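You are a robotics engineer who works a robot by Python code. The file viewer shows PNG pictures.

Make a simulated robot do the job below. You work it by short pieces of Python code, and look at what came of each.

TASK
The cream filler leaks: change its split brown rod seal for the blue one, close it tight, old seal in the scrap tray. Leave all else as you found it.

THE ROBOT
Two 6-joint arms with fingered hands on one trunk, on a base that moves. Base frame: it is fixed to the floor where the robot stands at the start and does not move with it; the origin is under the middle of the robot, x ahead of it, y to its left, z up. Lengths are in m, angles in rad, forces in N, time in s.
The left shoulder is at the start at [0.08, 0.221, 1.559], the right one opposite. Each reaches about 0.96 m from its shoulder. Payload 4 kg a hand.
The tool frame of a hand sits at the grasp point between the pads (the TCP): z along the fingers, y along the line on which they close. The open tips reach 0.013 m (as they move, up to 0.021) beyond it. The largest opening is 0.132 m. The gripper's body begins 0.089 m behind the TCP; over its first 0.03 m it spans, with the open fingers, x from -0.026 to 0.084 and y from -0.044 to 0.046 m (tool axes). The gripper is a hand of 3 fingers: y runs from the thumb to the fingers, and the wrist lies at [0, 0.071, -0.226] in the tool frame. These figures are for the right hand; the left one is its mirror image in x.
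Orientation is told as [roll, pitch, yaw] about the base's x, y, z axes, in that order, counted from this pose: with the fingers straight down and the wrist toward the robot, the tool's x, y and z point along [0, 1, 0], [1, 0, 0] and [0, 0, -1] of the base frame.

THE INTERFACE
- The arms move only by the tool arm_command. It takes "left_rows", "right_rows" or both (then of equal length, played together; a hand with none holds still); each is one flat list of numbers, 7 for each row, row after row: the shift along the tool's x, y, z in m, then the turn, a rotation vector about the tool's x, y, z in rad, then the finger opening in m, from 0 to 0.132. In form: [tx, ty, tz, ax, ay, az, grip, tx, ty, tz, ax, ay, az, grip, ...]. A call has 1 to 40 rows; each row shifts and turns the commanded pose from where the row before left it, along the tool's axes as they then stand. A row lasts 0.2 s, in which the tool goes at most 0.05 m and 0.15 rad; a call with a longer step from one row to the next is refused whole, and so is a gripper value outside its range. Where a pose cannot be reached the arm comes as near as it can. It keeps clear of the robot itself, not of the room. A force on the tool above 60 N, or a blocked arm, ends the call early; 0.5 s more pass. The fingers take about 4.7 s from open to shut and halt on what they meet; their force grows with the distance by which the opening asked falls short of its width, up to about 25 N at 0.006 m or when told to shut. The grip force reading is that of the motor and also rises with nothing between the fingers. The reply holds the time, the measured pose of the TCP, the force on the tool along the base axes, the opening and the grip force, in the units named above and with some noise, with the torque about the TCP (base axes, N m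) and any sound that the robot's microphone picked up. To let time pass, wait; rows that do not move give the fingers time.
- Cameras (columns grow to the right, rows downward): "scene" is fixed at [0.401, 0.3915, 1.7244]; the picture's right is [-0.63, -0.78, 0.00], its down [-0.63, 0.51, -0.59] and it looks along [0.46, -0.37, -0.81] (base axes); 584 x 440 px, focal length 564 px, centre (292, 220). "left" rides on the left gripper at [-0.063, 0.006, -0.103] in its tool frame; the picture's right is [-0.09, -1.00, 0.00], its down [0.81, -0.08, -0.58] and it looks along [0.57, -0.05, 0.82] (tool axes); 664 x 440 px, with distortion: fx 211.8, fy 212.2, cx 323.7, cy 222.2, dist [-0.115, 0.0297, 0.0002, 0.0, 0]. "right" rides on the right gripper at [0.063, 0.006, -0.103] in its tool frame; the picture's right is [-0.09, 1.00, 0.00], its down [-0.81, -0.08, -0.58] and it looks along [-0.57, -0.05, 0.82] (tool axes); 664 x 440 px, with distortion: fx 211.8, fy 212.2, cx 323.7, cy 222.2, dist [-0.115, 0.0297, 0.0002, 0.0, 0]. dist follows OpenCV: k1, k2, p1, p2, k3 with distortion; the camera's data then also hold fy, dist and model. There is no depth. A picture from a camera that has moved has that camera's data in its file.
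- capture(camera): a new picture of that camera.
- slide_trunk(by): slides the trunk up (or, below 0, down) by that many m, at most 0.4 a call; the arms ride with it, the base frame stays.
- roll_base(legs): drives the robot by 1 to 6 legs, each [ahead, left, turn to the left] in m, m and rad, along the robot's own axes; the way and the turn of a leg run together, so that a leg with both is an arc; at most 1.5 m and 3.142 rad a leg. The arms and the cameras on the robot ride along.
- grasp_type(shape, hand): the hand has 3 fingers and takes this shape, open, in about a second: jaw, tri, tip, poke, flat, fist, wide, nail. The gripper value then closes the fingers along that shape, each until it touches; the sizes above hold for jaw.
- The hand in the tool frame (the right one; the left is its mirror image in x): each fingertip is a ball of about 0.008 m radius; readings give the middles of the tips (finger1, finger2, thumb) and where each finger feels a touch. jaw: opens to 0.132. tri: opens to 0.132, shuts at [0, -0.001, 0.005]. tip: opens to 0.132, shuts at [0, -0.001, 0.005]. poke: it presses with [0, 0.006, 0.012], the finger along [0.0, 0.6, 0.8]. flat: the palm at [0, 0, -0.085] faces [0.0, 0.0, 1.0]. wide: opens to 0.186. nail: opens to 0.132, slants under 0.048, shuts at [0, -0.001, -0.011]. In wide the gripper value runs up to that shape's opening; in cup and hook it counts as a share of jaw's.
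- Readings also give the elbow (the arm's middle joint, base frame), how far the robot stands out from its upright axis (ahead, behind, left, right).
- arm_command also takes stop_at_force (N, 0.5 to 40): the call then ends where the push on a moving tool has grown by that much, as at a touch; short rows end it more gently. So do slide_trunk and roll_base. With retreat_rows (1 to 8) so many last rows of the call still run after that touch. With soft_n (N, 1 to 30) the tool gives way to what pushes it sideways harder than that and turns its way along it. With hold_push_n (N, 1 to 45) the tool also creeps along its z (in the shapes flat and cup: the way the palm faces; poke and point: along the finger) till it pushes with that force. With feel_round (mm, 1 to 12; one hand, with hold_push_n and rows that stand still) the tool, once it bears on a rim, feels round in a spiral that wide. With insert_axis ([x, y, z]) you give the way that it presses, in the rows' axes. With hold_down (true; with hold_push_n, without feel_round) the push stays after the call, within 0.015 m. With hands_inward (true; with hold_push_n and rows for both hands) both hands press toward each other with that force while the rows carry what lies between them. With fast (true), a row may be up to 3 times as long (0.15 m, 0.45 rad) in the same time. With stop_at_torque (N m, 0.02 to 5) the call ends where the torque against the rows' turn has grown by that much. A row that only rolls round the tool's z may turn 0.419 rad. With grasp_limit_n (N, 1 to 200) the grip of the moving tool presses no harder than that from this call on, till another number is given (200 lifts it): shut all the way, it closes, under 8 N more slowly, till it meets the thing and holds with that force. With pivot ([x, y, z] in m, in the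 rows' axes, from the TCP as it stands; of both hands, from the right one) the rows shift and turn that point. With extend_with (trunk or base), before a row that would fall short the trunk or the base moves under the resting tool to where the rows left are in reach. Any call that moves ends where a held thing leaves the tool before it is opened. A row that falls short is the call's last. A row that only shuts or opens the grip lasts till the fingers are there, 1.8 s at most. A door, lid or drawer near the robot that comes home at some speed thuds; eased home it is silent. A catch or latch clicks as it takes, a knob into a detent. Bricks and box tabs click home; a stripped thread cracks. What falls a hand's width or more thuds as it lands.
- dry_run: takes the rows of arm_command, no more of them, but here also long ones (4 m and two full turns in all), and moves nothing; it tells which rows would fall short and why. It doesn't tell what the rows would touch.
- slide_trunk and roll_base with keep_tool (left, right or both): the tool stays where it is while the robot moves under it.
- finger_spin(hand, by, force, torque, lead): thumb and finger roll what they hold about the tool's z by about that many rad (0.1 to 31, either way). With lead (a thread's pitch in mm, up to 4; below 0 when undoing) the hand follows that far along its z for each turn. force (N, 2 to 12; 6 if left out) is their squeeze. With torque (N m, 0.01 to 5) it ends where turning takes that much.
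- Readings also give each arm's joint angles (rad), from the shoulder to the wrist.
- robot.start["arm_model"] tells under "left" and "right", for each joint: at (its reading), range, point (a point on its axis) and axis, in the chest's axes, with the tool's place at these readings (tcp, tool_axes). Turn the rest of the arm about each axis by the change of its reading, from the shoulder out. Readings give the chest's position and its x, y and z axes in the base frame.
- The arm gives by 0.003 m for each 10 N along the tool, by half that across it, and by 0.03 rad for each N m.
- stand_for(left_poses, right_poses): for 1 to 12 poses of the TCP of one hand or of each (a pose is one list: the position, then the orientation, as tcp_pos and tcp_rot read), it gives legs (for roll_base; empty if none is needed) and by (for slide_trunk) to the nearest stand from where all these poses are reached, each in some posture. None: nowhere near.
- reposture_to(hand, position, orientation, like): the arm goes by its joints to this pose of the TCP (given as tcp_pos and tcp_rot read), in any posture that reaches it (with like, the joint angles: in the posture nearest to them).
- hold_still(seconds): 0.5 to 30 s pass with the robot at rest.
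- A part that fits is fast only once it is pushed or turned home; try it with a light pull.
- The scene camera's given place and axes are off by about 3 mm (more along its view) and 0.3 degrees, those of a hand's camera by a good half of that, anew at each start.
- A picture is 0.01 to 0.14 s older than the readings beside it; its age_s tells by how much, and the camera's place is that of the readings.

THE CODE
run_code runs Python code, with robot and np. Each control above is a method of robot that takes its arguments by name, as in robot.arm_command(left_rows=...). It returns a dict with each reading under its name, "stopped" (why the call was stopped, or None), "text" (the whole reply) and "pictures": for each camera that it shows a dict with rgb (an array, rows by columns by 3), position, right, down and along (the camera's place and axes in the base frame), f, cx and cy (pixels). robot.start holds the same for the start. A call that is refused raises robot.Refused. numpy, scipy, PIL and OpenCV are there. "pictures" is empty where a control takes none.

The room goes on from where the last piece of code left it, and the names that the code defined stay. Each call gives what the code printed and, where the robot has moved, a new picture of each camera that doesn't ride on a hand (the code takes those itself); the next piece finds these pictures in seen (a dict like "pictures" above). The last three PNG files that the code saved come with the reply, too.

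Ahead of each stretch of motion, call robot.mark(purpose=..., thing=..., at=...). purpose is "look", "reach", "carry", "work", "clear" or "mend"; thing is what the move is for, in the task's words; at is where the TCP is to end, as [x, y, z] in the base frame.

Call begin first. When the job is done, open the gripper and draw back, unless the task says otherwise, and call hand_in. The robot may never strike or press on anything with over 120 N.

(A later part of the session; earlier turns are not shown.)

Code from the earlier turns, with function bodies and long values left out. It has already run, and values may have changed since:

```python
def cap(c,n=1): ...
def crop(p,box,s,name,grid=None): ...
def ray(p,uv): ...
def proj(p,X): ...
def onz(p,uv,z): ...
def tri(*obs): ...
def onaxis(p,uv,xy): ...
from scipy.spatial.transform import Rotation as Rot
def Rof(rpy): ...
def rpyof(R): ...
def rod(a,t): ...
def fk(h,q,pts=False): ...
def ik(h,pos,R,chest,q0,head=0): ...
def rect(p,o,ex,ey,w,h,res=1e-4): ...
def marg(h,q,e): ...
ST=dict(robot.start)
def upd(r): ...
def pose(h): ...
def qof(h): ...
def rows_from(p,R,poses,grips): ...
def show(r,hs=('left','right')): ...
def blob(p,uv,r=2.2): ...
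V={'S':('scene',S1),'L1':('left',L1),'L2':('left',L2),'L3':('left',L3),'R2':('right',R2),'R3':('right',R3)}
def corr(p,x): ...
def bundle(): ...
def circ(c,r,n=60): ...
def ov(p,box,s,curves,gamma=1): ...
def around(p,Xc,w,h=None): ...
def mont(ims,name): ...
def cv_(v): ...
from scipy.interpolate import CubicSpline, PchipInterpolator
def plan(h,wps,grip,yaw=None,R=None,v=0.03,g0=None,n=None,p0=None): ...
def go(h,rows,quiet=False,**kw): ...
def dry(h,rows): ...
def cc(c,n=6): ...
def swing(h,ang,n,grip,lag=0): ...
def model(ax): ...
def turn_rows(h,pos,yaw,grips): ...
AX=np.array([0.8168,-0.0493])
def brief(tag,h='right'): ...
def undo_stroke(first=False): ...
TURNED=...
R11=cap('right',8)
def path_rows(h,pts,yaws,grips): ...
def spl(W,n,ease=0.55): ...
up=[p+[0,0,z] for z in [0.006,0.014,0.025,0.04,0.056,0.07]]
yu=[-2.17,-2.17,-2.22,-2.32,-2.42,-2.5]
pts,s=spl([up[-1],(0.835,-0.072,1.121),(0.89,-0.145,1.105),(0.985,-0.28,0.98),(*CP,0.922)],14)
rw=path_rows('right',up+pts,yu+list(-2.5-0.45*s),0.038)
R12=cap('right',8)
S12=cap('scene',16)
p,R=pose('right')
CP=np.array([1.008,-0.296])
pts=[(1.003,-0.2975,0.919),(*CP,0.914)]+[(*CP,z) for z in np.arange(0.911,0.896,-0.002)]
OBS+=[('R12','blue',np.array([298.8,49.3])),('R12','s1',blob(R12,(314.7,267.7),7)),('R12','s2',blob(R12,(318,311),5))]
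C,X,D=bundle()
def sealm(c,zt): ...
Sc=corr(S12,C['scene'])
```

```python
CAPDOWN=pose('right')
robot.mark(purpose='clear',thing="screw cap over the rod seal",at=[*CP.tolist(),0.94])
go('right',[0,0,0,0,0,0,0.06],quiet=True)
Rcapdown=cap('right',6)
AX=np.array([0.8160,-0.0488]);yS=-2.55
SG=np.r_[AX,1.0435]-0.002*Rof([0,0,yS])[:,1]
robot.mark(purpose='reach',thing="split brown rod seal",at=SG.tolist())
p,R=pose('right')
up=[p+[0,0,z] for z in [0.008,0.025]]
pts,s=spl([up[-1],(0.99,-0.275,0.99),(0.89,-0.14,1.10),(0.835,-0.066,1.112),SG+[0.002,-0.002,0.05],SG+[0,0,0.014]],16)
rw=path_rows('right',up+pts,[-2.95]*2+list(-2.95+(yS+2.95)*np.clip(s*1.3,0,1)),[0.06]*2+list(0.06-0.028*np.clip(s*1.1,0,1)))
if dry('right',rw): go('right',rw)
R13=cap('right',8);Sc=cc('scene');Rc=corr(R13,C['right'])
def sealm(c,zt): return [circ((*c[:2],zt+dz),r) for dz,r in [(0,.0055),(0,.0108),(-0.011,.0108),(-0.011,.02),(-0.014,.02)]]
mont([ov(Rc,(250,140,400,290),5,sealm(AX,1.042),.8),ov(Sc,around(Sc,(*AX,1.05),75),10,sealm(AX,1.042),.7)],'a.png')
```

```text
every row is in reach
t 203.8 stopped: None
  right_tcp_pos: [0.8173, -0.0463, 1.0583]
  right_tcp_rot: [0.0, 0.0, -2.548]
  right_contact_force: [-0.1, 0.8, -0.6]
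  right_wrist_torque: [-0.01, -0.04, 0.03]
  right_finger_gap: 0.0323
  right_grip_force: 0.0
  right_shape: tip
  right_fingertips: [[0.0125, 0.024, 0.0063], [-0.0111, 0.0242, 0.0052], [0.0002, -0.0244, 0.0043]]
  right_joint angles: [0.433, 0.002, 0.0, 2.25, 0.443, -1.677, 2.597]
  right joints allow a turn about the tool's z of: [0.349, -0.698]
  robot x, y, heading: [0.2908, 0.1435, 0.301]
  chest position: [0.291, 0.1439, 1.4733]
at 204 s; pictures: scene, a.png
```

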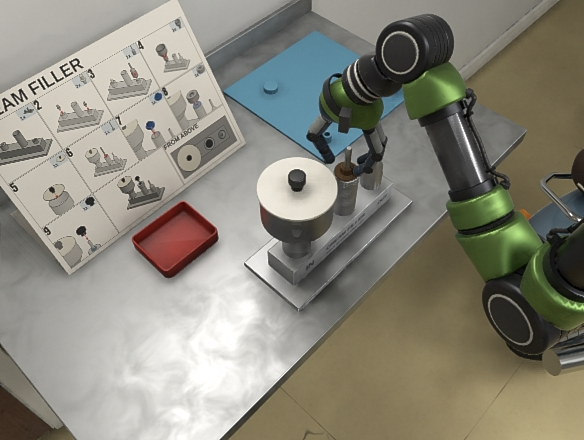

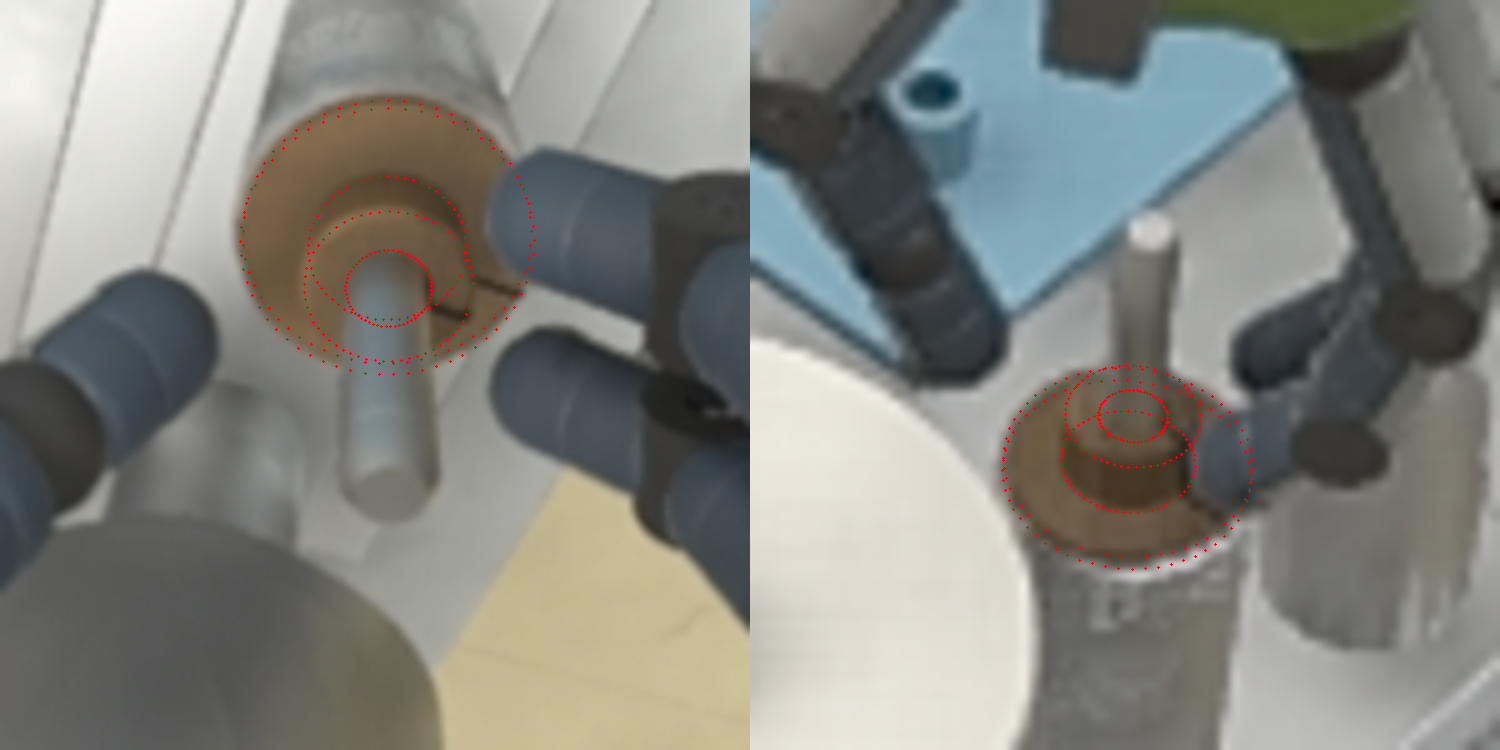

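```python
pts=[(SG[0],SG[1],z) for z in [1.053,1.049,1.046,1.044,1.0425,1.041]]
r=go('right',path_rows('right',pts,[yS]*6,0.025),stop_at_force=2.5)
r=go('right',[0,0,0,0,0,0,0.008]*2)
R14=cap('right',8);Sc=cc('scene');Rc=corr(R14,C['right'])
mont([ov(Rc,(250,140,400,290),5,sealm(AX,1.042),.8),ov(Sc,around(Sc,(*AX,1.05),75),10,[],.7)],'a.png')
SEALGRIP=pose('right')
```

```text
t 205.3 stopped: stopped in row 5 (right hand): the force on the tool changed by as much as was asked; the commanded pose now lies on the row's line, as far along as the tool got
  right_tcp_pos: [0.8189, -0.0477, 1.0481]
  right_tcp_rot: [0.0, 0.0, -2.55]
  right_contact_force: [0.8, -0.1, 4.2]
  right_wrist_torque: [-0.02, 0.06, 0.0]
  right_finger_gap: 0.0251
  right_grip_force: 0.1
  right_shape: tip
  right_fingertips: [[0.0117, 0.0198, 0.0056], [-0.0124, 0.0197, 0.0053], [-0.0003, -0.0214, 0.0047]]
  right_touch: [[0.0099, 0.0191, 0.0136], [-0.0105, 0.019, 0.014], -]
  right_joint angles: [0.435, -0.012, 0.0, 2.231, 0.442, -1.649, 2.581]
  right joints allow a turn about the tool's z of: [0.349, -0.698]
  robot x, y, heading: [0.2909, 0.1435, 0.301]
  chest position: [0.2911, 0.1441, 1.4733]
  stopped in row 5 (right hand): the force on the tool changed by as much as was asked; the commanded pose now lies on the row's line, as far along as the tool got
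t 206.5 stopped: None
  right_tcp_pos: [0.8169, -0.0472, 1.0479]
  right_tcp_rot: [-0.002, 0.0, -2.55]
  right_contact_force: [-0.2, 0.4, 2.5]
  right_mean force: [0.28, 0.0, 3.87]
  right_wrist_torque: [0.02, 0.06, -0.01]
  right_finger_gap: 0.0166
  right_grip_force: 24.5
  right_shape: tip
  right_fingertips: [[0.0118, 0.0138, 0.0042], [-0.0117, 0.0151, 0.004], [0.0002, -0.0125, 0.0019]]
  right_touch: [[0.007, 0.0097, 0.0039], [-0.0084, 0.0115, 0.0055], [-0.002, -0.0085, 0.0031]]
  right_joint angles: [0.436, -0.014, 0.0, 2.232, 0.443, -1.649, 2.581]
  right joints allow a turn about the tool's z of: [0.349, -0.698]
  robot x, y, heading: [0.2909, 0.1435, 0.301]
  chest position: [0.2909, 0.144, 1.4733]
at 207 s; pictures: scene, a.png
```

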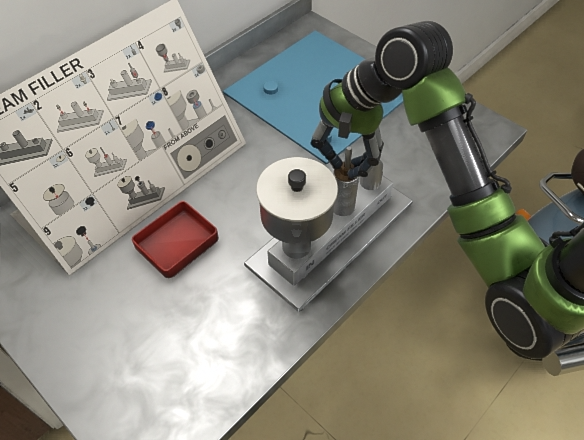

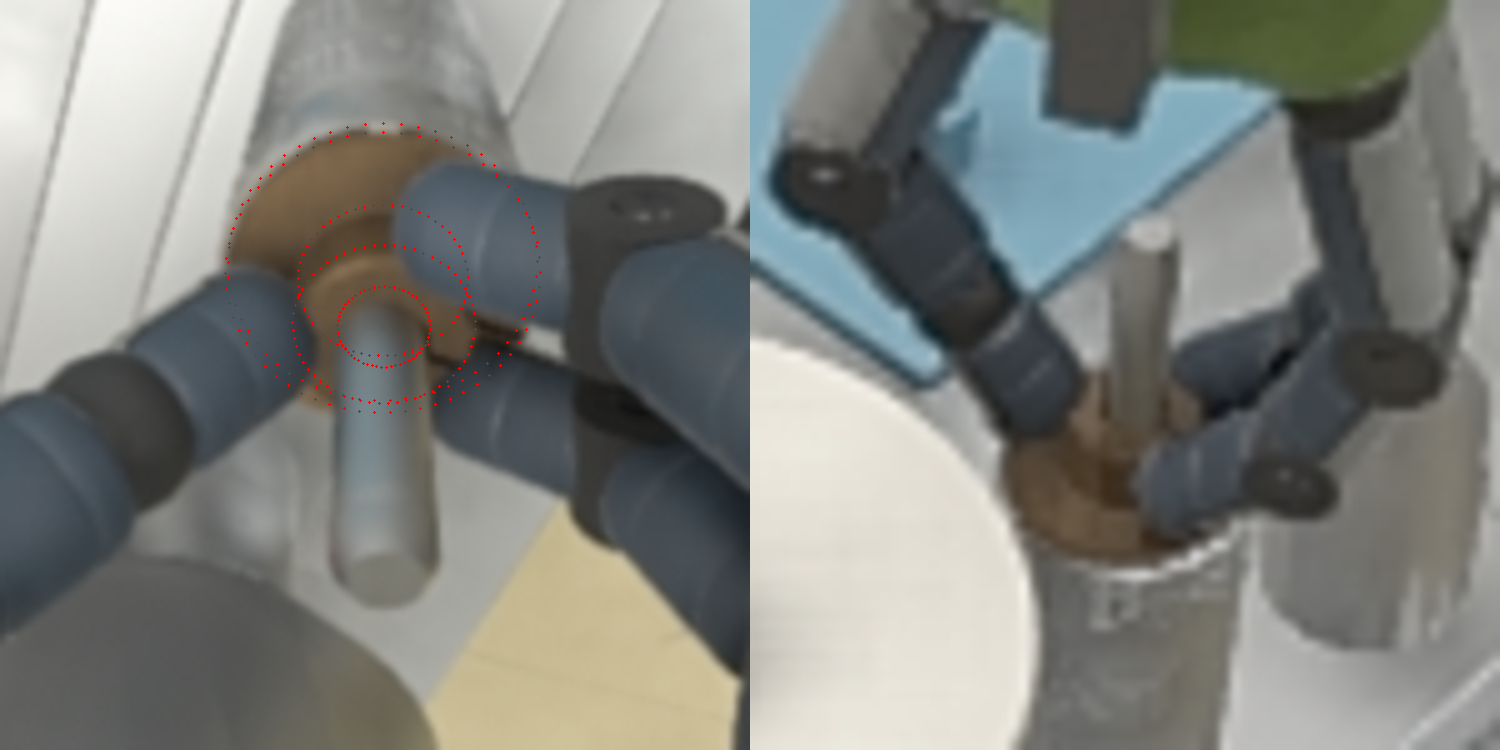

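```python
robot.mark(purpose='work',thing="split brown rod seal",at=[SG[0],SG[1],1.075])
r=go('right',[0,0,-0.004,0,0,0,0.008]*7,stop_at_force=25)
R15=cap('right',8);Sc=cc('scene');Rc=corr(R15,C['right'])
dz=pose('right')[0][2]-SEALGRIP[0][2]
mont([ov(Rc,(250,140,400,290),5,sealm(AX,1.043+dz),.8),ov(Sc,around(Sc,(*AX,1.06),75),10,[],.7)],'a.png')
```

```text
t 208.4 stopped: None
  right_tcp_pos: [0.8162, -0.0485, 1.0741]
  right_tcp_rot: [0.0, 0.0, -2.548]
  right_contact_force: [-0.1, -0.2, 0.4]
  right_wrist_torque: [0.0, -0.02, -0.01]
  right_finger_gap: 0.0166
  right_grip_force: 25.1
  right_shape: tip
  right_fingertips: [[0.0118, 0.0138, 0.0042], [-0.0117, 0.0151, 0.004], [0.0002, -0.0125, 0.0019]]
  right_touch: [[0.0068, 0.0102, 0.004], [-0.0077, 0.0117, 0.0049], [-0.0008, -0.008, 0.0032]]
  right_joint angles: [0.442, 0.028, 0.0, 2.278, 0.45, -1.73, 2.615]
  right joints allow a turn about the tool's z of: [0.349, -0.524]
  robot x, y, heading: [0.2908, 0.1435, 0.301]
  chest position: [0.291, 0.1439, 1.4733]
at 208 s; pictures: scene, a.png
```

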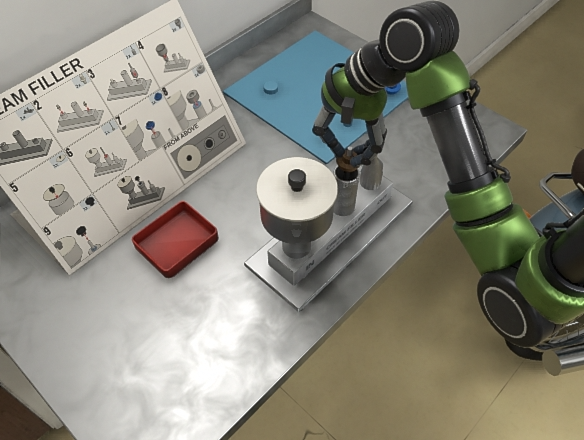

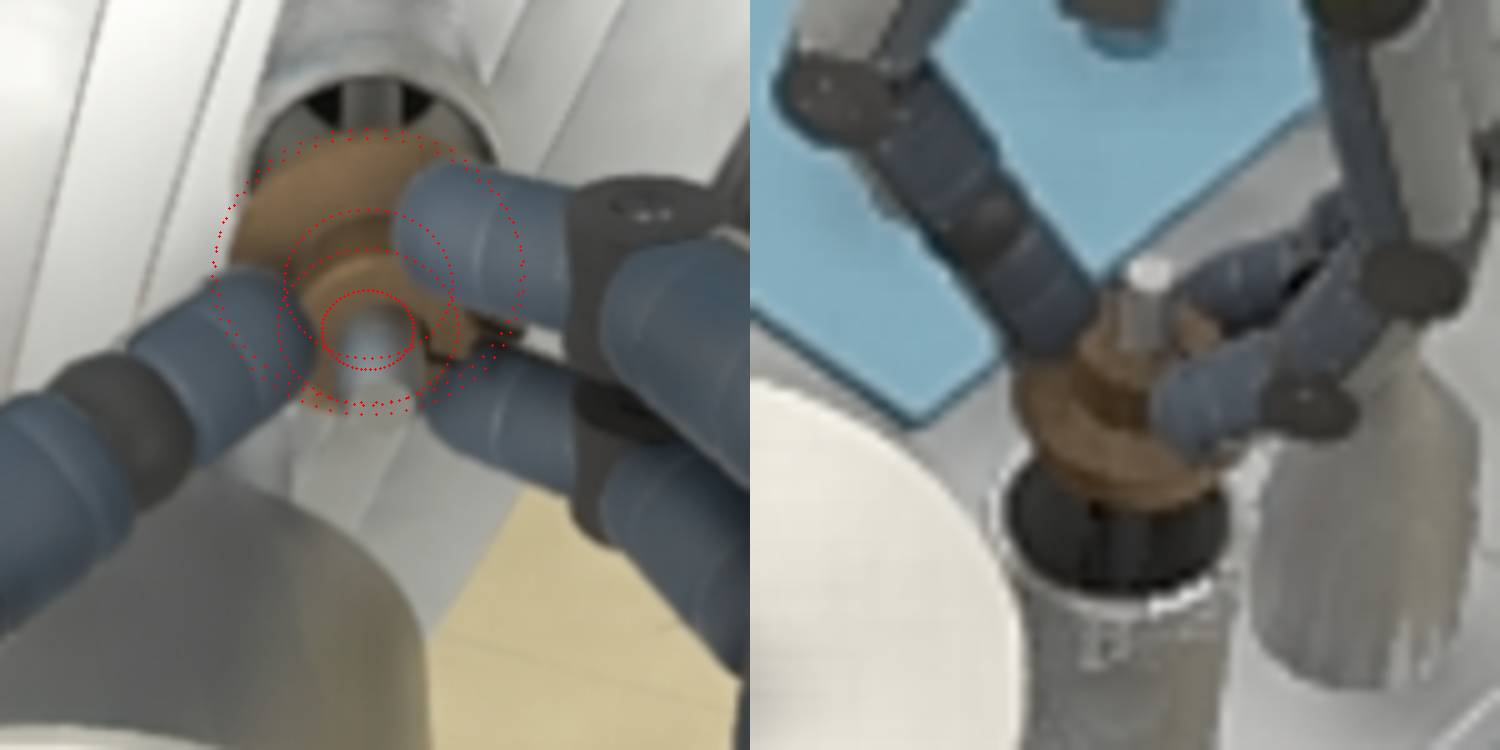

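```python
Sx=cv_('S')
print(tri((Sx,(182.8,200.8)),(cv_('R4'),(153.5,176))))
T=np.array([onz(Sx,uv,0.91) for uv in [(183,199.5),(218,229),(164.5,271),(130,238.5)]]);print(T,T.mean(0))
HOP=np.array([0.802,0.067])
def dcyl(P,c,r,zt):
    a=np.linalg.norm(P[:2]-c)-r;b=P[2]-zt
    return np.hypot(max(a,0),max(b,0))+min(max(a,b),0)
def clear(h,q,ch,hd=0.301):
    a,B,PP=fk(h,q,True);Rz=rod([0,0,1],hd);PP=[ch+Rz@p for p in PP];a=ch+Rz@a;B=Rz@B
    S=[(PP[4]+(PP[3]-PP[4])*t,0.045 if t<0.6 else 0.06) for t in np.linspace(0,1.3,14)]+[(PP[4],0.07),(PP[2],0.085),(PP[5],0.05),(a+B@[0,0,-0.12],0.05),(a+B@[0,0.05,-0.045],0.028),(a+B@[0,-0.055,-0.045],0.018),(a+B@[0,0,0.015],0.026)]
    return round(min(min(dcyl(P,HOP,0.06,1.096),dcyl(P,HOP,0.015,1.125))-r for P,r in S),3)
ch=np.array(ST['chest position'])
for dz in [0,0.08,0.105]:
  for pos in [(0.962,0.21,0.913),(0.958,0.235,0.913)]:
    for yaw in [-2.3,-2.55]:
        q,e=ik('right',pos,Rof([0,0,yaw]),ch+[0,0,dz],qof('right'),0.301);print(dz,pos,yaw,q,round(e,4),clear('right',q,ch+[0,0,dz]))
print(ST['trunk travel left (down, up)'])
```

```text
(array([1.0246, 0.1524, 0.9082]), [0.0007, 0.0007])
[[1.0247 0.1511 0.91  ]
 [0.9301 0.139  0.91  ]
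 [0.9159 0.2568 0.91  ]
 [1.01   0.2689 0.91  ]] [0.9702 0.2039 0.91  ]
0 (0.962, 0.21, 0.913) -2.3 [-0.0927  0.4043  1.2559  0.3288 -1.0407  2.6182] 0.0 -0.035
0 (0.962, 0.21, 0.913) -2.55 [-0.1247  0.3881  1.2806  0.1281 -0.9849  2.9432] 0.0 -0.034
0 (0.958, 0.235, 0.913) -2.3 [-0.1389  0.4243  1.225   0.3006 -1.0162  2.6654] 0.0 -0.031
0 (0.958, 0.235, 0.913) -2.55 [-0.171   0.4102  1.2468  0.0938 -0.9682  2.9968] 0.0 -0.029
0.08 (0.962, 0.21, 0.913) -2.3 [-0.0927  0.444   0.9582  0.3991 -0.7994  2.5031] 0.0 -0.016
0.08 (0.962, 0.21, 0.913) -2.55 [-0.1248  0.4243  0.9894  0.1598 -0.7325  2.895 ] 0.0 -0.009
0.08 (0.958, 0.235, 0.913) -2.3 [-0.139   0.4688  0.9185  0.3705 -0.7684  2.5549] 0.0 -0.002
0.08 (0.958, 0.235, 0.913) -2.55 [-0.1711  0.4513  0.9467  0.1185 -0.7106  2.9602] 0.0 0.007
0.105 (0.962, 0.21, 0.913) -2.3 [-0.0927  0.4776  0.8272  0.4414 -0.7104  2.4451] 0.0 -0.004
0.105 (0.962, 0.21, 0.913) -2.55 [-0.1248  0.4553  0.8636  0.1793 -0.639   2.8698] 0.0 0.001
0.105 (0.958, 0.235, 0.913) -2.3 [-0.139   0.5061  0.7799  0.4146 -0.6747  2.4962] 0.0 0.009
0.105 (0.958, 0.235, 0.913) -2.55 [-0.1711  0.4859  0.8136  0.1344 -0.6128  2.94  ] 0.0 0.015
[-0.726, 0.114]
at 208 s; pictures: none, as the robot has not moved
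```

```python
TP=np.array([0.968,0.226]);chU=ch+[0,0,0.105]
def leanR(yaw,l,d=(-0.3,0.95)): return rod(np.cross([0,0,1],[*d,0]),l)@Rof([0,0,yaw])
for l in [0.15,0.25]:
    for yaw in [-2.35,-2.5]:
        q,e=ik('right',(*TP,0.913),leanR(yaw,l),chU,qof('right'),0.301);print(l,yaw,q,round(e,4),clear('right',q,chU))
def slerp(Ra,Rb,t): return Ra@Rot.from_rotvec(Rot.from_matrix(Ra.T@Rb).as_rotvec()*t).as_matrix()
def tray_path(p,R):
    pts,s=spl([p,(0.89,0.02,p[2]-0.005),(0.955,0.16,1.08),(*TP,0.97),(*TP,0.935)],15)
    return [(a,slerp(R,leanR(-2.35,0.2),min(1,t*1.6))) for a,t in zip(pts,s)]
p,R=pose('right');q=qof('right')
for a,B in tray_path(p+[0,0,0.105],R):
    q,e=ik('right',a,B,chU,q,0.301);print(a,q,round(e,4),clear('right',q,chU))
```

```text
0.15 -2.35 [-0.1845  0.5441  0.7227  0.1315 -0.6391  2.7079] 0.0 0.027
0.15 -2.5 [-0.2034  0.5357  0.7327 -0.0455 -0.6116  2.9817] 0.0 0.029
0.25 -2.35 [-0.2255  0.5704  0.6732 -0.0423 -0.6326  2.8237] 0.0 0.036
0.25 -2.5 [-0.224   0.5471  0.7147 -0.1391 -0.6274  3.002 ] 0.0122 0.033
[ 0.8303 -0.0378  1.1789] [ 0.3898  0.0655  2.2239  0.4171 -1.7071  2.6266] 0.0 0.058
[ 0.8486 -0.0231  1.1782] [ 0.3378  0.1054  2.1728  0.3831 -1.6861  2.6367] 0.0 0.053
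[ 0.8688 -0.0048  1.1768] [ 0.2796  0.1502  2.1106  0.3444 -1.6597  2.6457] 0.0 0.05
[0.8878 0.0169 1.1745] [ 0.2175  0.1937  2.0449  0.3028 -1.6299  2.6541] 0.0 0.049
[0.9043 0.0424 1.1683] [ 0.1507  0.2307  1.9733  0.258  -1.5891  2.6625] 0.0 0.047
[0.9204 0.0719 1.1536] [ 0.0806  0.2628  1.8797  0.2114 -1.5237  2.6694] 0.0 0.047
[0.9349 0.1029 1.1322] [ 0.0126  0.2932  1.7677  0.1667 -1.4407  2.6761] 0.0 0.055
[0.9466 0.1327 1.107 ] [-0.0487  0.3237  1.6455  0.1264 -1.3502  2.6825] 0.0 0.052
[0.9546 0.1585 1.0817] [-0.1001  0.3528  1.5259  0.0919 -1.263   2.6879] 0.0 0.052
[0.96   0.1823 1.0555] [-0.1385  0.382   1.4052  0.071  -1.1687  2.7193] 0.0 0.062
[0.9643 0.2047 1.0268] [-0.1732  0.4174  1.2675  0.0516 -1.0645  2.7504] 0.0 0.064
[0.967  0.22   0.9986] [-0.1962  0.4516  1.132   0.0387 -0.9623  2.772 ] 0.0 0.058
[0.968  0.2259 0.9734] [-0.2049  0.4766  1.018   0.0348 -0.8731  2.7789] 0.0 0.051
[0.968  0.226  0.9519] [-0.2051  0.495   0.9241  0.0371 -0.7976  2.7754] 0.0 0.044
[0.968 0.226 0.935] [-0.2051  0.5157  0.8385  0.0397 -0.7328  2.7718] 0.0 0.039
at 208 s; pictures: none, as the robot has not moved
```

```python
robot.mark(purpose='carry',thing="split brown rod seal",at=[*TP.tolist(),0.915])
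r=upd(robot.slide_trunk(by=0.105,stop_at_force=6));show(r,('right',))
R16=cap('right',8);Sc=cc('scene');Rc=corr(R16,C['right'])
mont([ov(Rc,(250,110,400,260),5,[],.8),ov(Sc,around(Sc,(*AX,1.10),125),6,[],.7)],'a.png')
```

```text
t 215.5 stopped: None
  right_tcp_pos: [0.8167, -0.0501, 1.1789]
  right_tcp_rot: [0.0, 0.0, -2.55]
  right_contact_force: [-0.3, -0.1, -0.3]
  right_wrist_torque: [-0.03, 0.01, 0.0]
  right_finger_gap: 0.0161
  right_grip_force: 24.8
  right_shape: tip
  right_fingertips: [[0.0118, 0.0137, 0.0043], [-0.0117, 0.0151, 0.004], [0.0001, -0.0133, 0.0031]]
  right_touch: [[0.0073, 0.0104, 0.0043], [-0.0085, 0.0114, 0.0044], [-0.0018, -0.0082, 0.0042]]
  right_joint angles: [0.443, 0.028, 0.0, 2.276, 0.452, -1.73, 2.613]
  robot x, y, heading: [0.2908, 0.1435, 0.301]
  chest position: [0.2933, 0.1442, 1.5788]
at 216 s; pictures: scene, a.png
```

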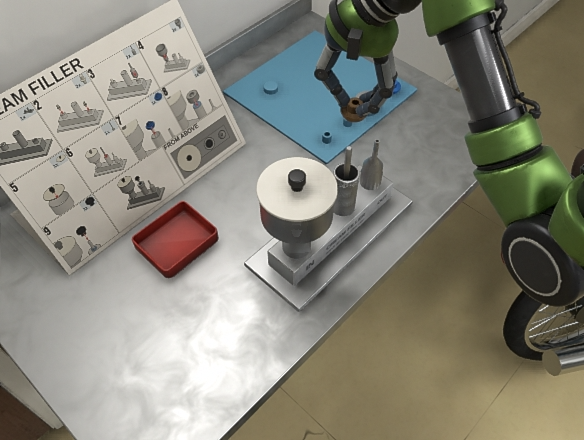

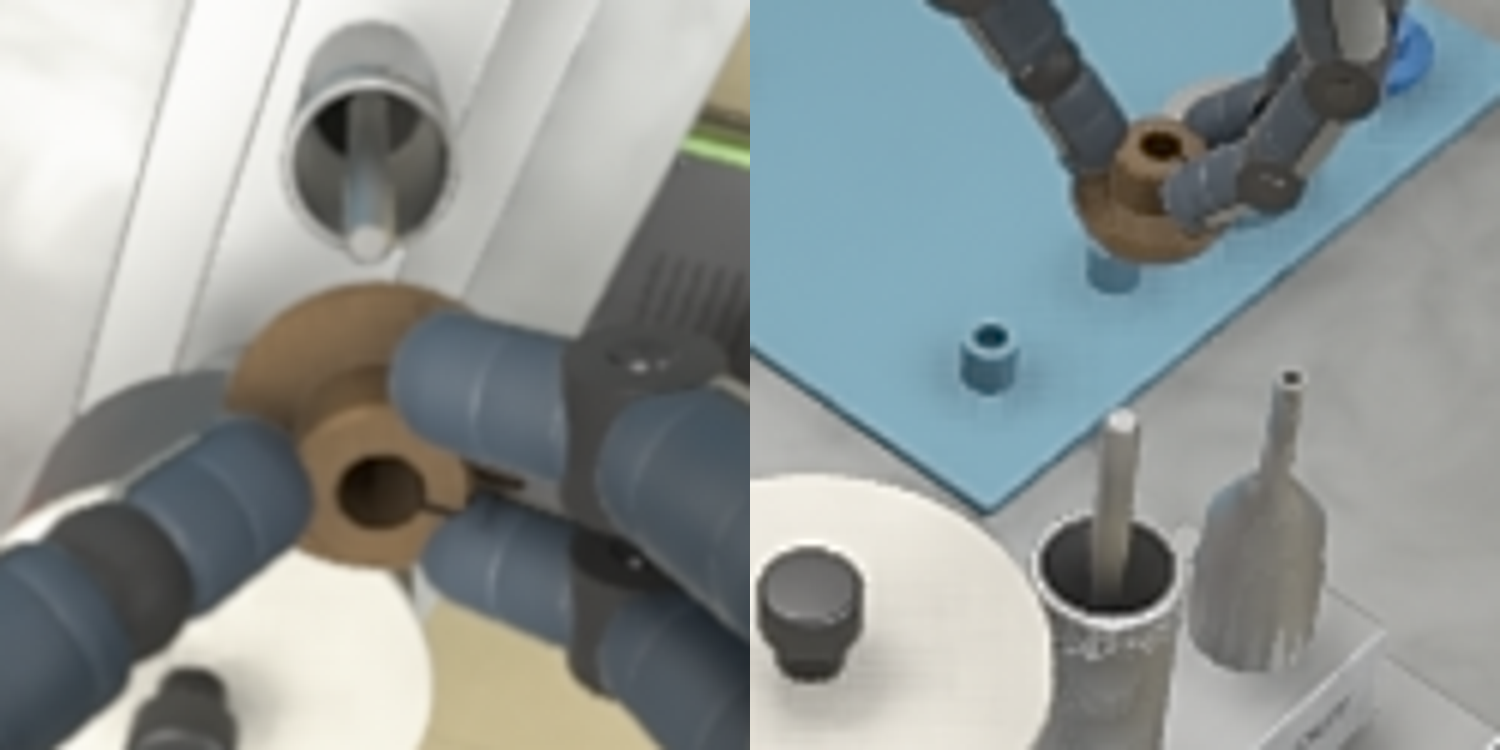

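```python
S16=cap('scene',16)
p,R=pose('right');tp=tray_path(p,R)
rw=rows_from(p,R,tp,[0.008]*len(tp))
if dry('right',rw): go('right',rw)
R17=cap('right',6);crop(R17,(0,0,664,440),2,'a.png',50)
```

```text
every row is in reach
t 219.2 stopped: None
  right_tcp_pos: [0.9699, 0.225, 0.934]
  right_tcp_rot: [0.176, -0.094, -2.359]
  right_contact_force: [-1.0, 0.2, -0.3]
  right_wrist_torque: [0.0, 0.0, -0.01]
  right_finger_gap: 0.016
  right_grip_force: 25.5
  right_shape: tip
  right_fingertips: [[0.0118, 0.0137, 0.0043], [-0.0117, 0.0151, 0.004], [0.0001, -0.0133, 0.0031]]
  right_touch: [[0.0069, 0.0103, 0.0038], [-0.0078, 0.0107, 0.0037], [-0.0011, -0.0077, 0.0038]]
  right_joint angles: [-0.201, 0.489, 0.0, 0.894, 0.044, -0.756, 2.77]
  right joints allow a turn about the tool's z of: [0.0, -1.047]
  robot x, y, heading: [0.2908, 0.1435, 0.301]
  chest position: [0.2931, 0.1467, 1.5791]
at 219 s; pictures: scene, a.png
```

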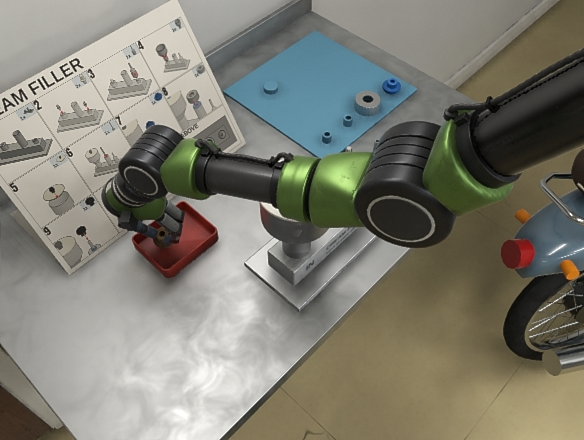

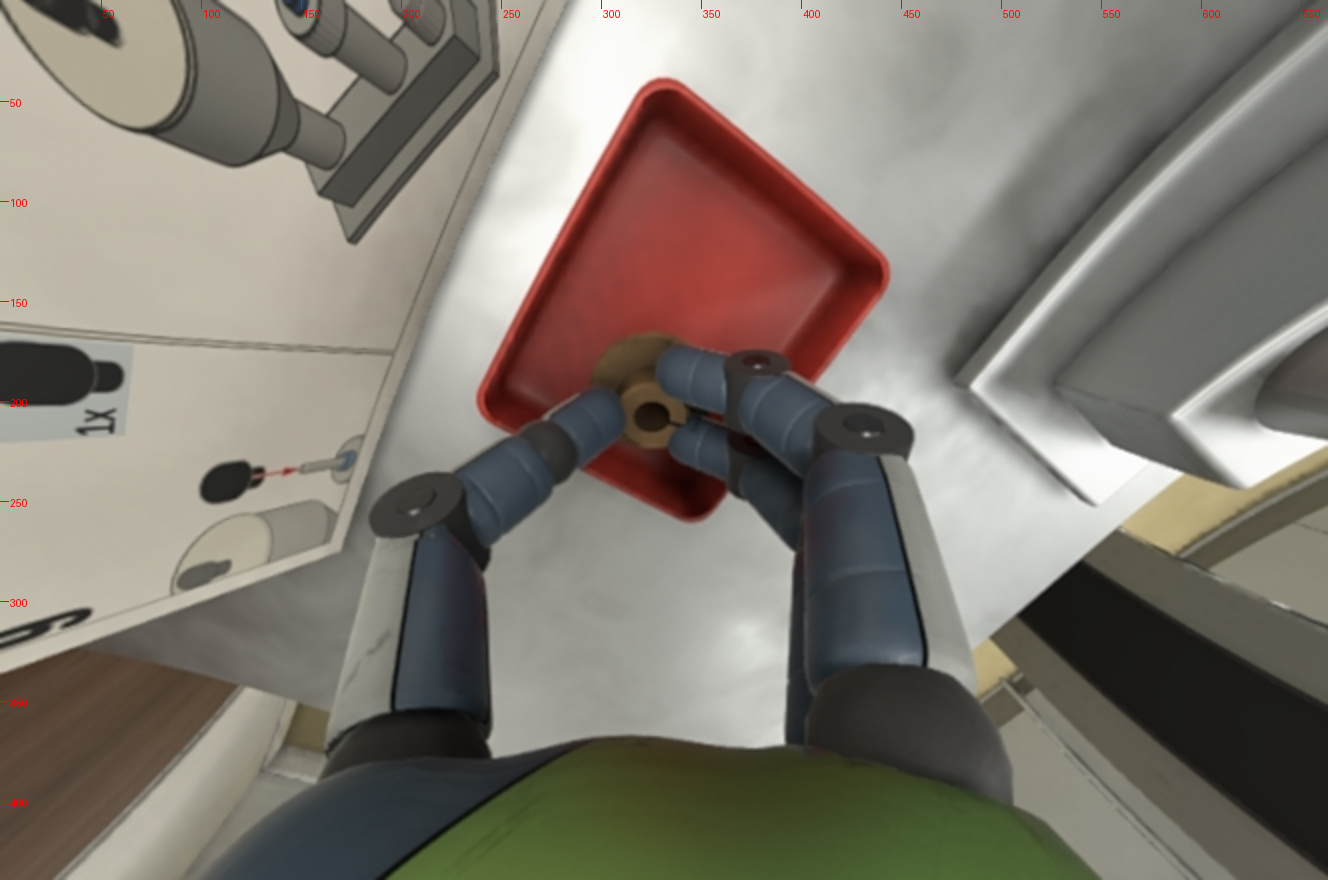

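```python
p,R=pose('right')
ps=[(np.array([0.968,0.222,0.928]),R)]+[(np.array([0.967,0.22,z]),R) for z in [0.923,0.92,0.917,0.915,0.913,0.911]]
r=go('right',rows_from(p,R,ps,[0.008]*len(ps)),stop_at_force=2.5)
robot.mark(purpose='clear',thing="split brown rod seal",at=[0.967,0.22,0.97])
r=go('right',[0,0,0,0,0,0,0.03],quiet=True);brief('open')
R18=cap('right',6);crop(R18,(160,20,500,300),4,'a.png',50)
BL=X['blue'].copy();yB=-2.95
BG=np.r_[BL[:2],BL[2]+0.006]-0.002*Rof([0,0,yB])[:,1]
p,R=pose('right');chU=np.array(ST['chest position']);DROP=0.115
pts,s=spl([p,p+[0,0.004,0.05],(0.962,0.15,1.08),(0.955,-0.05,1.13),(0.99,-0.28,1.09),BG+[0,0,DROP+0.018]],22)
ps=[(a,slerp(R,Rof([0,0,yB]),np.clip((t-0.15)/0.85,0,1))) for a,t in zip(pts,s)]
q=qof('right')
for a,B in ps:
    q,e=ik('right',a,B,chU,q,0.301);print(a,q,round(e,4),clear('right',q,chU))
print('low',clear('right',q,chU-[0,0,DROP]))
rwB=rows_from(p,R,ps,[0.03]*len(ps));print(np.linalg.norm(np.array(rwB).reshape(-1,7)[:,:3],axis=1).max());dry('right',rwB)
print('sheet',tri((cv_('S'),(246,143)),(cv_('L3'),(453,184))),tri((cv_('S'),(177,-2)),(cv_('L2'),(578,259))))
```

```text
t 221.2 stopped: None
  right_tcp_pos: [0.9669, 0.222, 0.9126]
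  right_tcp_rot: [0.175, -0.091, -2.36]
  right_contact_force: [-0.4, -0.1, -0.6]
  right_wrist_torque: [-0.01, -0.01, -0.02]
  right_finger_gap: 0.016
  right_grip_force: 24.6
  right_shape: tip
  right_fingertips: [[0.0118, 0.0137, 0.0043], [-0.0117, 0.0151, 0.004], [0.0001, -0.0133, 0.0031]]
  right_touch: [[0.0066, 0.0102, 0.0045], [-0.0079, 0.0111, 0.004], [-0.0006, -0.0072, 0.0037]]
  right_joint angles: [-0.199, 0.506, 0.0, 0.796, 0.049, -0.675, 2.761]
  right joints allow a turn about the tool's z of: [0.0, -0.873]
  robot x, y, heading: [0.2908, 0.1435, 0.301]
  chest position: [0.2931, 0.1467, 1.5791]
open t 223.2 pos [0.9661, 0.221, 0.9128] rot [0.175, -0.091, -2.36] F [0.6, -0.8, 0.2] T [-0.01, 0.0, 0.01] gap 0.0301 0.1 stop None ['right_mean force: [0.1, 0.11, -0.08]']
[0.9661 0.2239 0.9309] [-0.1997  0.4973  0.854   0.0463 -0.7289  2.7656] 0.0 0.035
[0.9661 0.225  0.9529] [-0.2014  0.4736  0.9594  0.0412 -0.8105  2.7732] 0.0 0.043
[0.966  0.2234 0.9778] [-0.1989  0.4522  1.0677  0.04   -0.8974  2.7746] 0.0 0.051
[0.9654 0.2129 1.0075] [-0.1821  0.4235  1.1995  0.0488 -1.0012  2.7596] 0.0 0.058
[0.9643 0.1933 1.0391] [-0.1495  0.3928  1.3385  0.0606 -1.1075  2.7493] 0.0 0.066
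[0.9629 0.1675 1.0672] [-0.1046  0.3657  1.4612  0.074  -1.1988  2.7468] 0.0 0.057
[0.9615 0.1402 1.0853] [-0.0547  0.3427  1.5487  0.0903 -1.2595  2.7416] 0.0 0.05
[0.9599 0.1065 1.0998] [ 0.0099  0.3186  1.6275  0.1152 -1.3122  2.7254] 0.0 0.049
[0.958  0.066  1.1128] [ 0.0917  0.2971  1.698   0.1501 -1.3621  2.6967] 0.0 0.057
[0.9563 0.0214 1.123 ] [ 0.1857  0.2825  1.7499  0.192  -1.4042  2.6597] 0.0 0.074
[ 0.9552 -0.0236  1.1289] [ 0.2838  0.2769  1.7763  0.2362 -1.4332  2.6194] 0.0 0.095
[ 0.9553 -0.0661  1.1297] [ 0.377   0.2798  1.7742  0.2777 -1.4448  2.5805] 0.0 0.119
[ 0.9583 -0.1077  1.1265] [ 0.4663  0.2957  1.7411  0.3171 -1.4409  2.5396] 0.0 0.139
[ 0.9638 -0.1487  1.1206] [ 0.5494  0.3241  1.6808  0.3534 -1.4245  2.4976] 0.0 0.15
[ 0.9708 -0.1882  1.1128] [ 0.6235  0.3626  1.5993  0.3855 -1.398   2.4565] 0.0 0.161
[ 0.9783 -0.2254  1.1042] [ 0.6878  0.4085  1.5028  0.4134 -1.3639  2.4174] 0.0 0.172
[ 0.9857 -0.2596  1.0954] [ 0.7422  0.459   1.3973  0.4378 -1.3246  2.3808] 0.0 0.183
[ 0.9923 -0.2903  1.087 ] [ 0.7876  0.5117  1.2871  0.4593 -1.2819  2.3467] 0.0 0.194
[ 0.9992 -0.3173  1.0769] [ 0.824   0.5679  1.1643  0.4799 -1.2294  2.3114] 0.0 0.206
[ 1.0061 -0.3405  1.0663] [ 0.8526  0.6275  1.0314  0.501  -1.1698  2.274 ] 0.0 0.22
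[ 1.0122 -0.3597  1.0565] [ 0.8746  0.6893  0.8943  0.5234 -1.1078  2.2346] 0.0 0.235
[ 1.0173 -0.3749  1.0486] [ 0.891   0.7506  0.7598  0.5472 -1.0474  2.1942] 0.0 0.251
low 0.183
0.04570096583945479
every row is in reach
sheet (array([ 1.0885, -0.0344,  0.8866]), [0.0027, 0.0027]) (array([ 1.2354, -0.0153,  1.1449]), [0.0007, 0.0007])
at 223 s; pictures: scene, a.png
```

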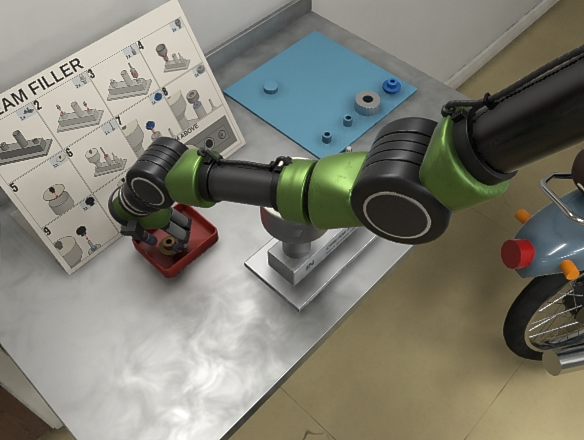

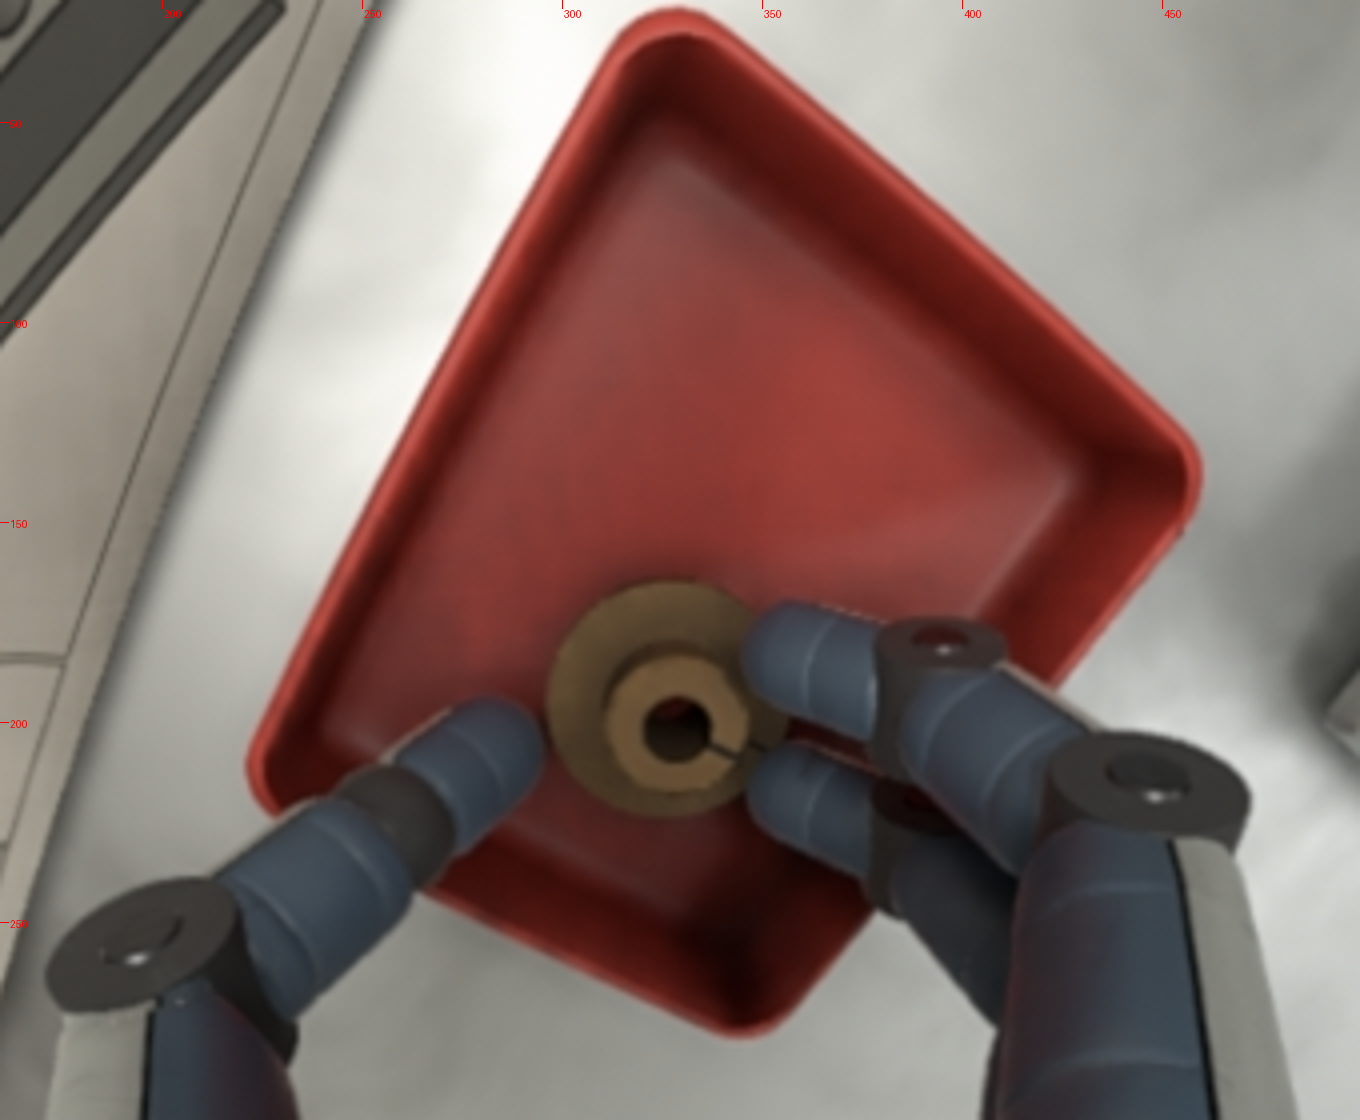

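```python
robot.mark(purpose='reach',thing="blue rod seal",at=BG.tolist())
r=go('right',rwB,quiet=True);brief('over')
if not r['stopped']:
    r=upd(robot.slide_trunk(by=-0.105));show(r,('right',))
R19=cap('right',8);Sc=cc('scene');Rc=corr(R19,C['right'])
mont([ov(Rc,(250,120,400,270),5,sealm(BL,BL[2]),.8),ov(Sc,around(Sc,BL,75),10,sealm(BL,BL[2]),.7)],'a.png')
```

```text
over t 228.9 pos [1.017, -0.377, 1.0514] rot [0.0, 0.0, -2.944] F [0.7, -0.1, 0.1] T [0.01, 0.01, 0.0] gap 0.0301 0.1 stop None []
t 230.9 stopped: None
  right_tcp_pos: [1.0168, -0.3763, 0.9462]
  right_tcp_rot: [0.0, 0.0, -2.944]
  right_contact_force: [-0.6, 0.3, -0.4]
  right_wrist_torque: [0.01, -0.03, 0.01]
  right_finger_gap: 0.0301
  right_grip_force: 0.1
  right_shape: tip
  right_fingertips: [[0.0124, 0.0237, 0.0052], [-0.0124, 0.023, 0.0049], [0.0002, -0.0242, 0.0043]]
  right_joint angles: [0.894, 0.73, 0.0, 0.82, 0.545, -1.079, 2.204]
  robot x, y, heading: [0.2909, 0.1435, 0.301]
  chest position: [0.2921, 0.1446, 1.4728]
at 231 s; pictures: scene, a.png
```

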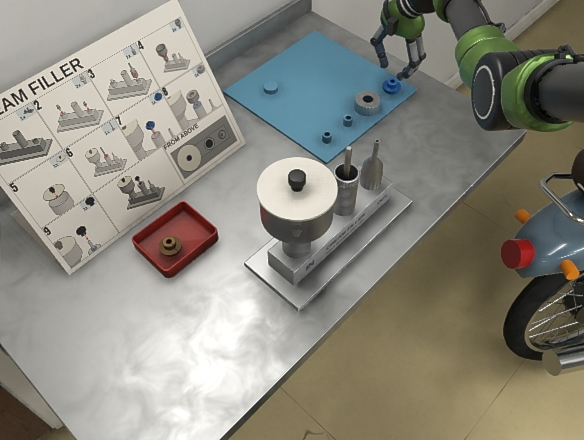

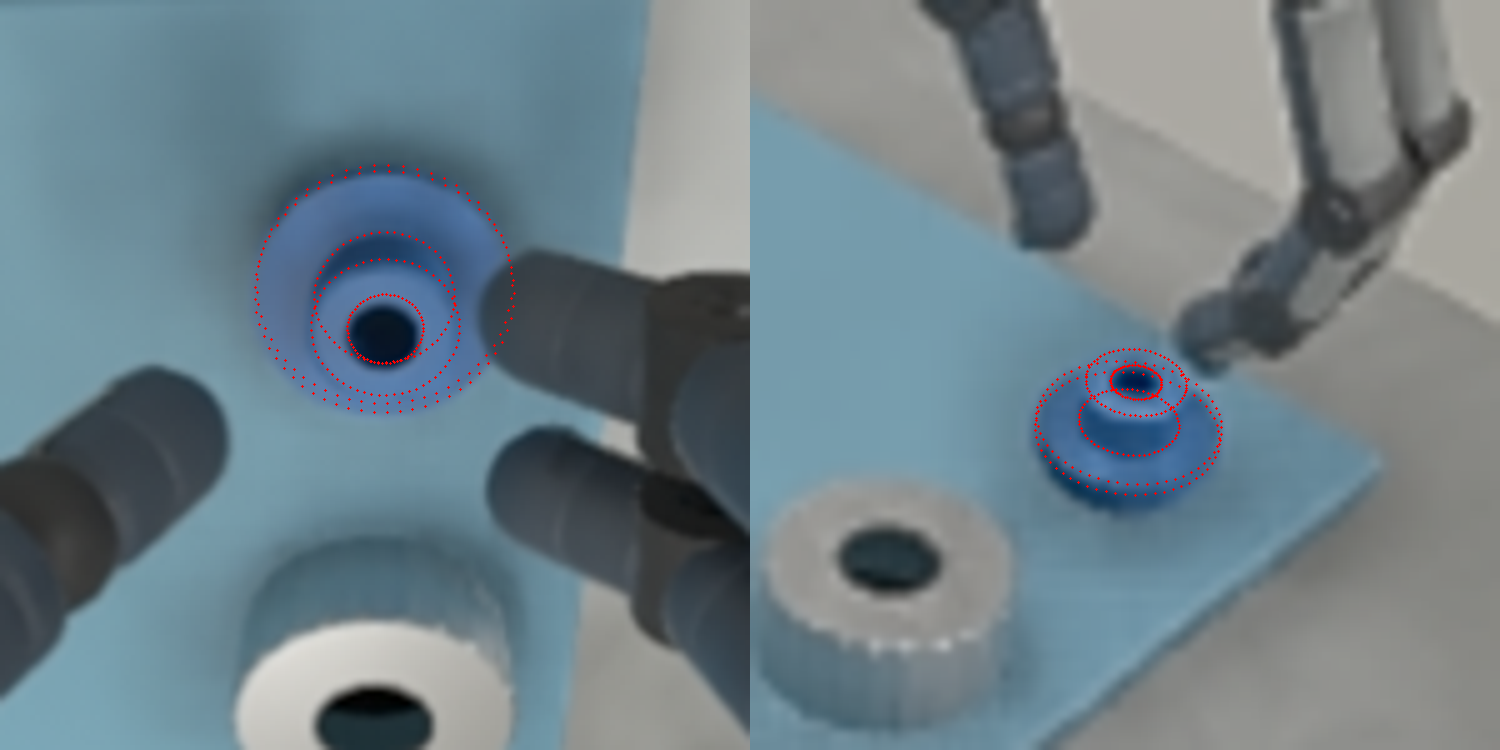

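```python
bl=onz(Rc,blob(R19,(326.2,186.5),8),BL[2]);print(bl)
BG=np.r_[bl[:2],0.9145]-0.0015*Rof([0,0,yB])[:,1]
pts=[(BG[0],BG[1],z) for z in [0.937,0.927,0.922]]
go('right',path_rows('right',pts,[yB]*3,0.025),quiet=True);brief('near')
r=go('right',[0,0,0.002,0,0,0,0.025]*6,stop_at_force=2)
R20=cap('right',8);Sc=cc('scene');Rc=corr(R20,C['right'])
mont([ov(Rc,(250,140,400,290),5,sealm(bl,BL[2]),.8),ov(Sc,around(Sc,BL,75),10,sealm(BL,BL[2]),.7)],'a.png')
```

```text
[ 1.0154 -0.3741  0.9096]
near t 232.1 pos [1.0178, -0.374, 0.9218] rot [0.002, 0.001, -2.953] F [-0.6, 0.2, 0.3] T [-0.02, 0.0, 0.05] gap 0.0239 0.0 stop None []
t 233.8 stopped: stopped in row 6 (right hand): the force on the tool changed by as much as was asked; the commanded pose now lies on the row's line, as far along as the tool got
  right_tcp_pos: [1.0183, -0.3732, 0.9144]
  right_tcp_rot: [0.002, -0.001, -2.953]
  right_contact_force: [0.0, 0.8, -0.3]
  right_wrist_torque: [0.03, 0.01, -0.05]
  right_finger_gap: 0.0243
  right_grip_force: 0.0
  right_shape: tip
  right_fingertips: [[0.0123, 0.02, 0.0047], [-0.012, 0.02, 0.0051], [-0.0004, -0.0216, 0.0039]]
  right_joint angles: [0.888, 0.756, 0.0, 0.681, 0.574, -0.977, 2.15]
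  right joints allow a turn about the tool's z of: [0.524, -0.349]
  robot x, y, heading: [0.2909, 0.1435, 0.301]
  chest position: [0.2926, 0.1444, 1.4727]
  stopped in row 6 (right hand): the force on the tool changed by as much as was asked; the commanded pose now lies on the row's line, as far along as the tool got
at 234 s; pictures: scene, a.png
```

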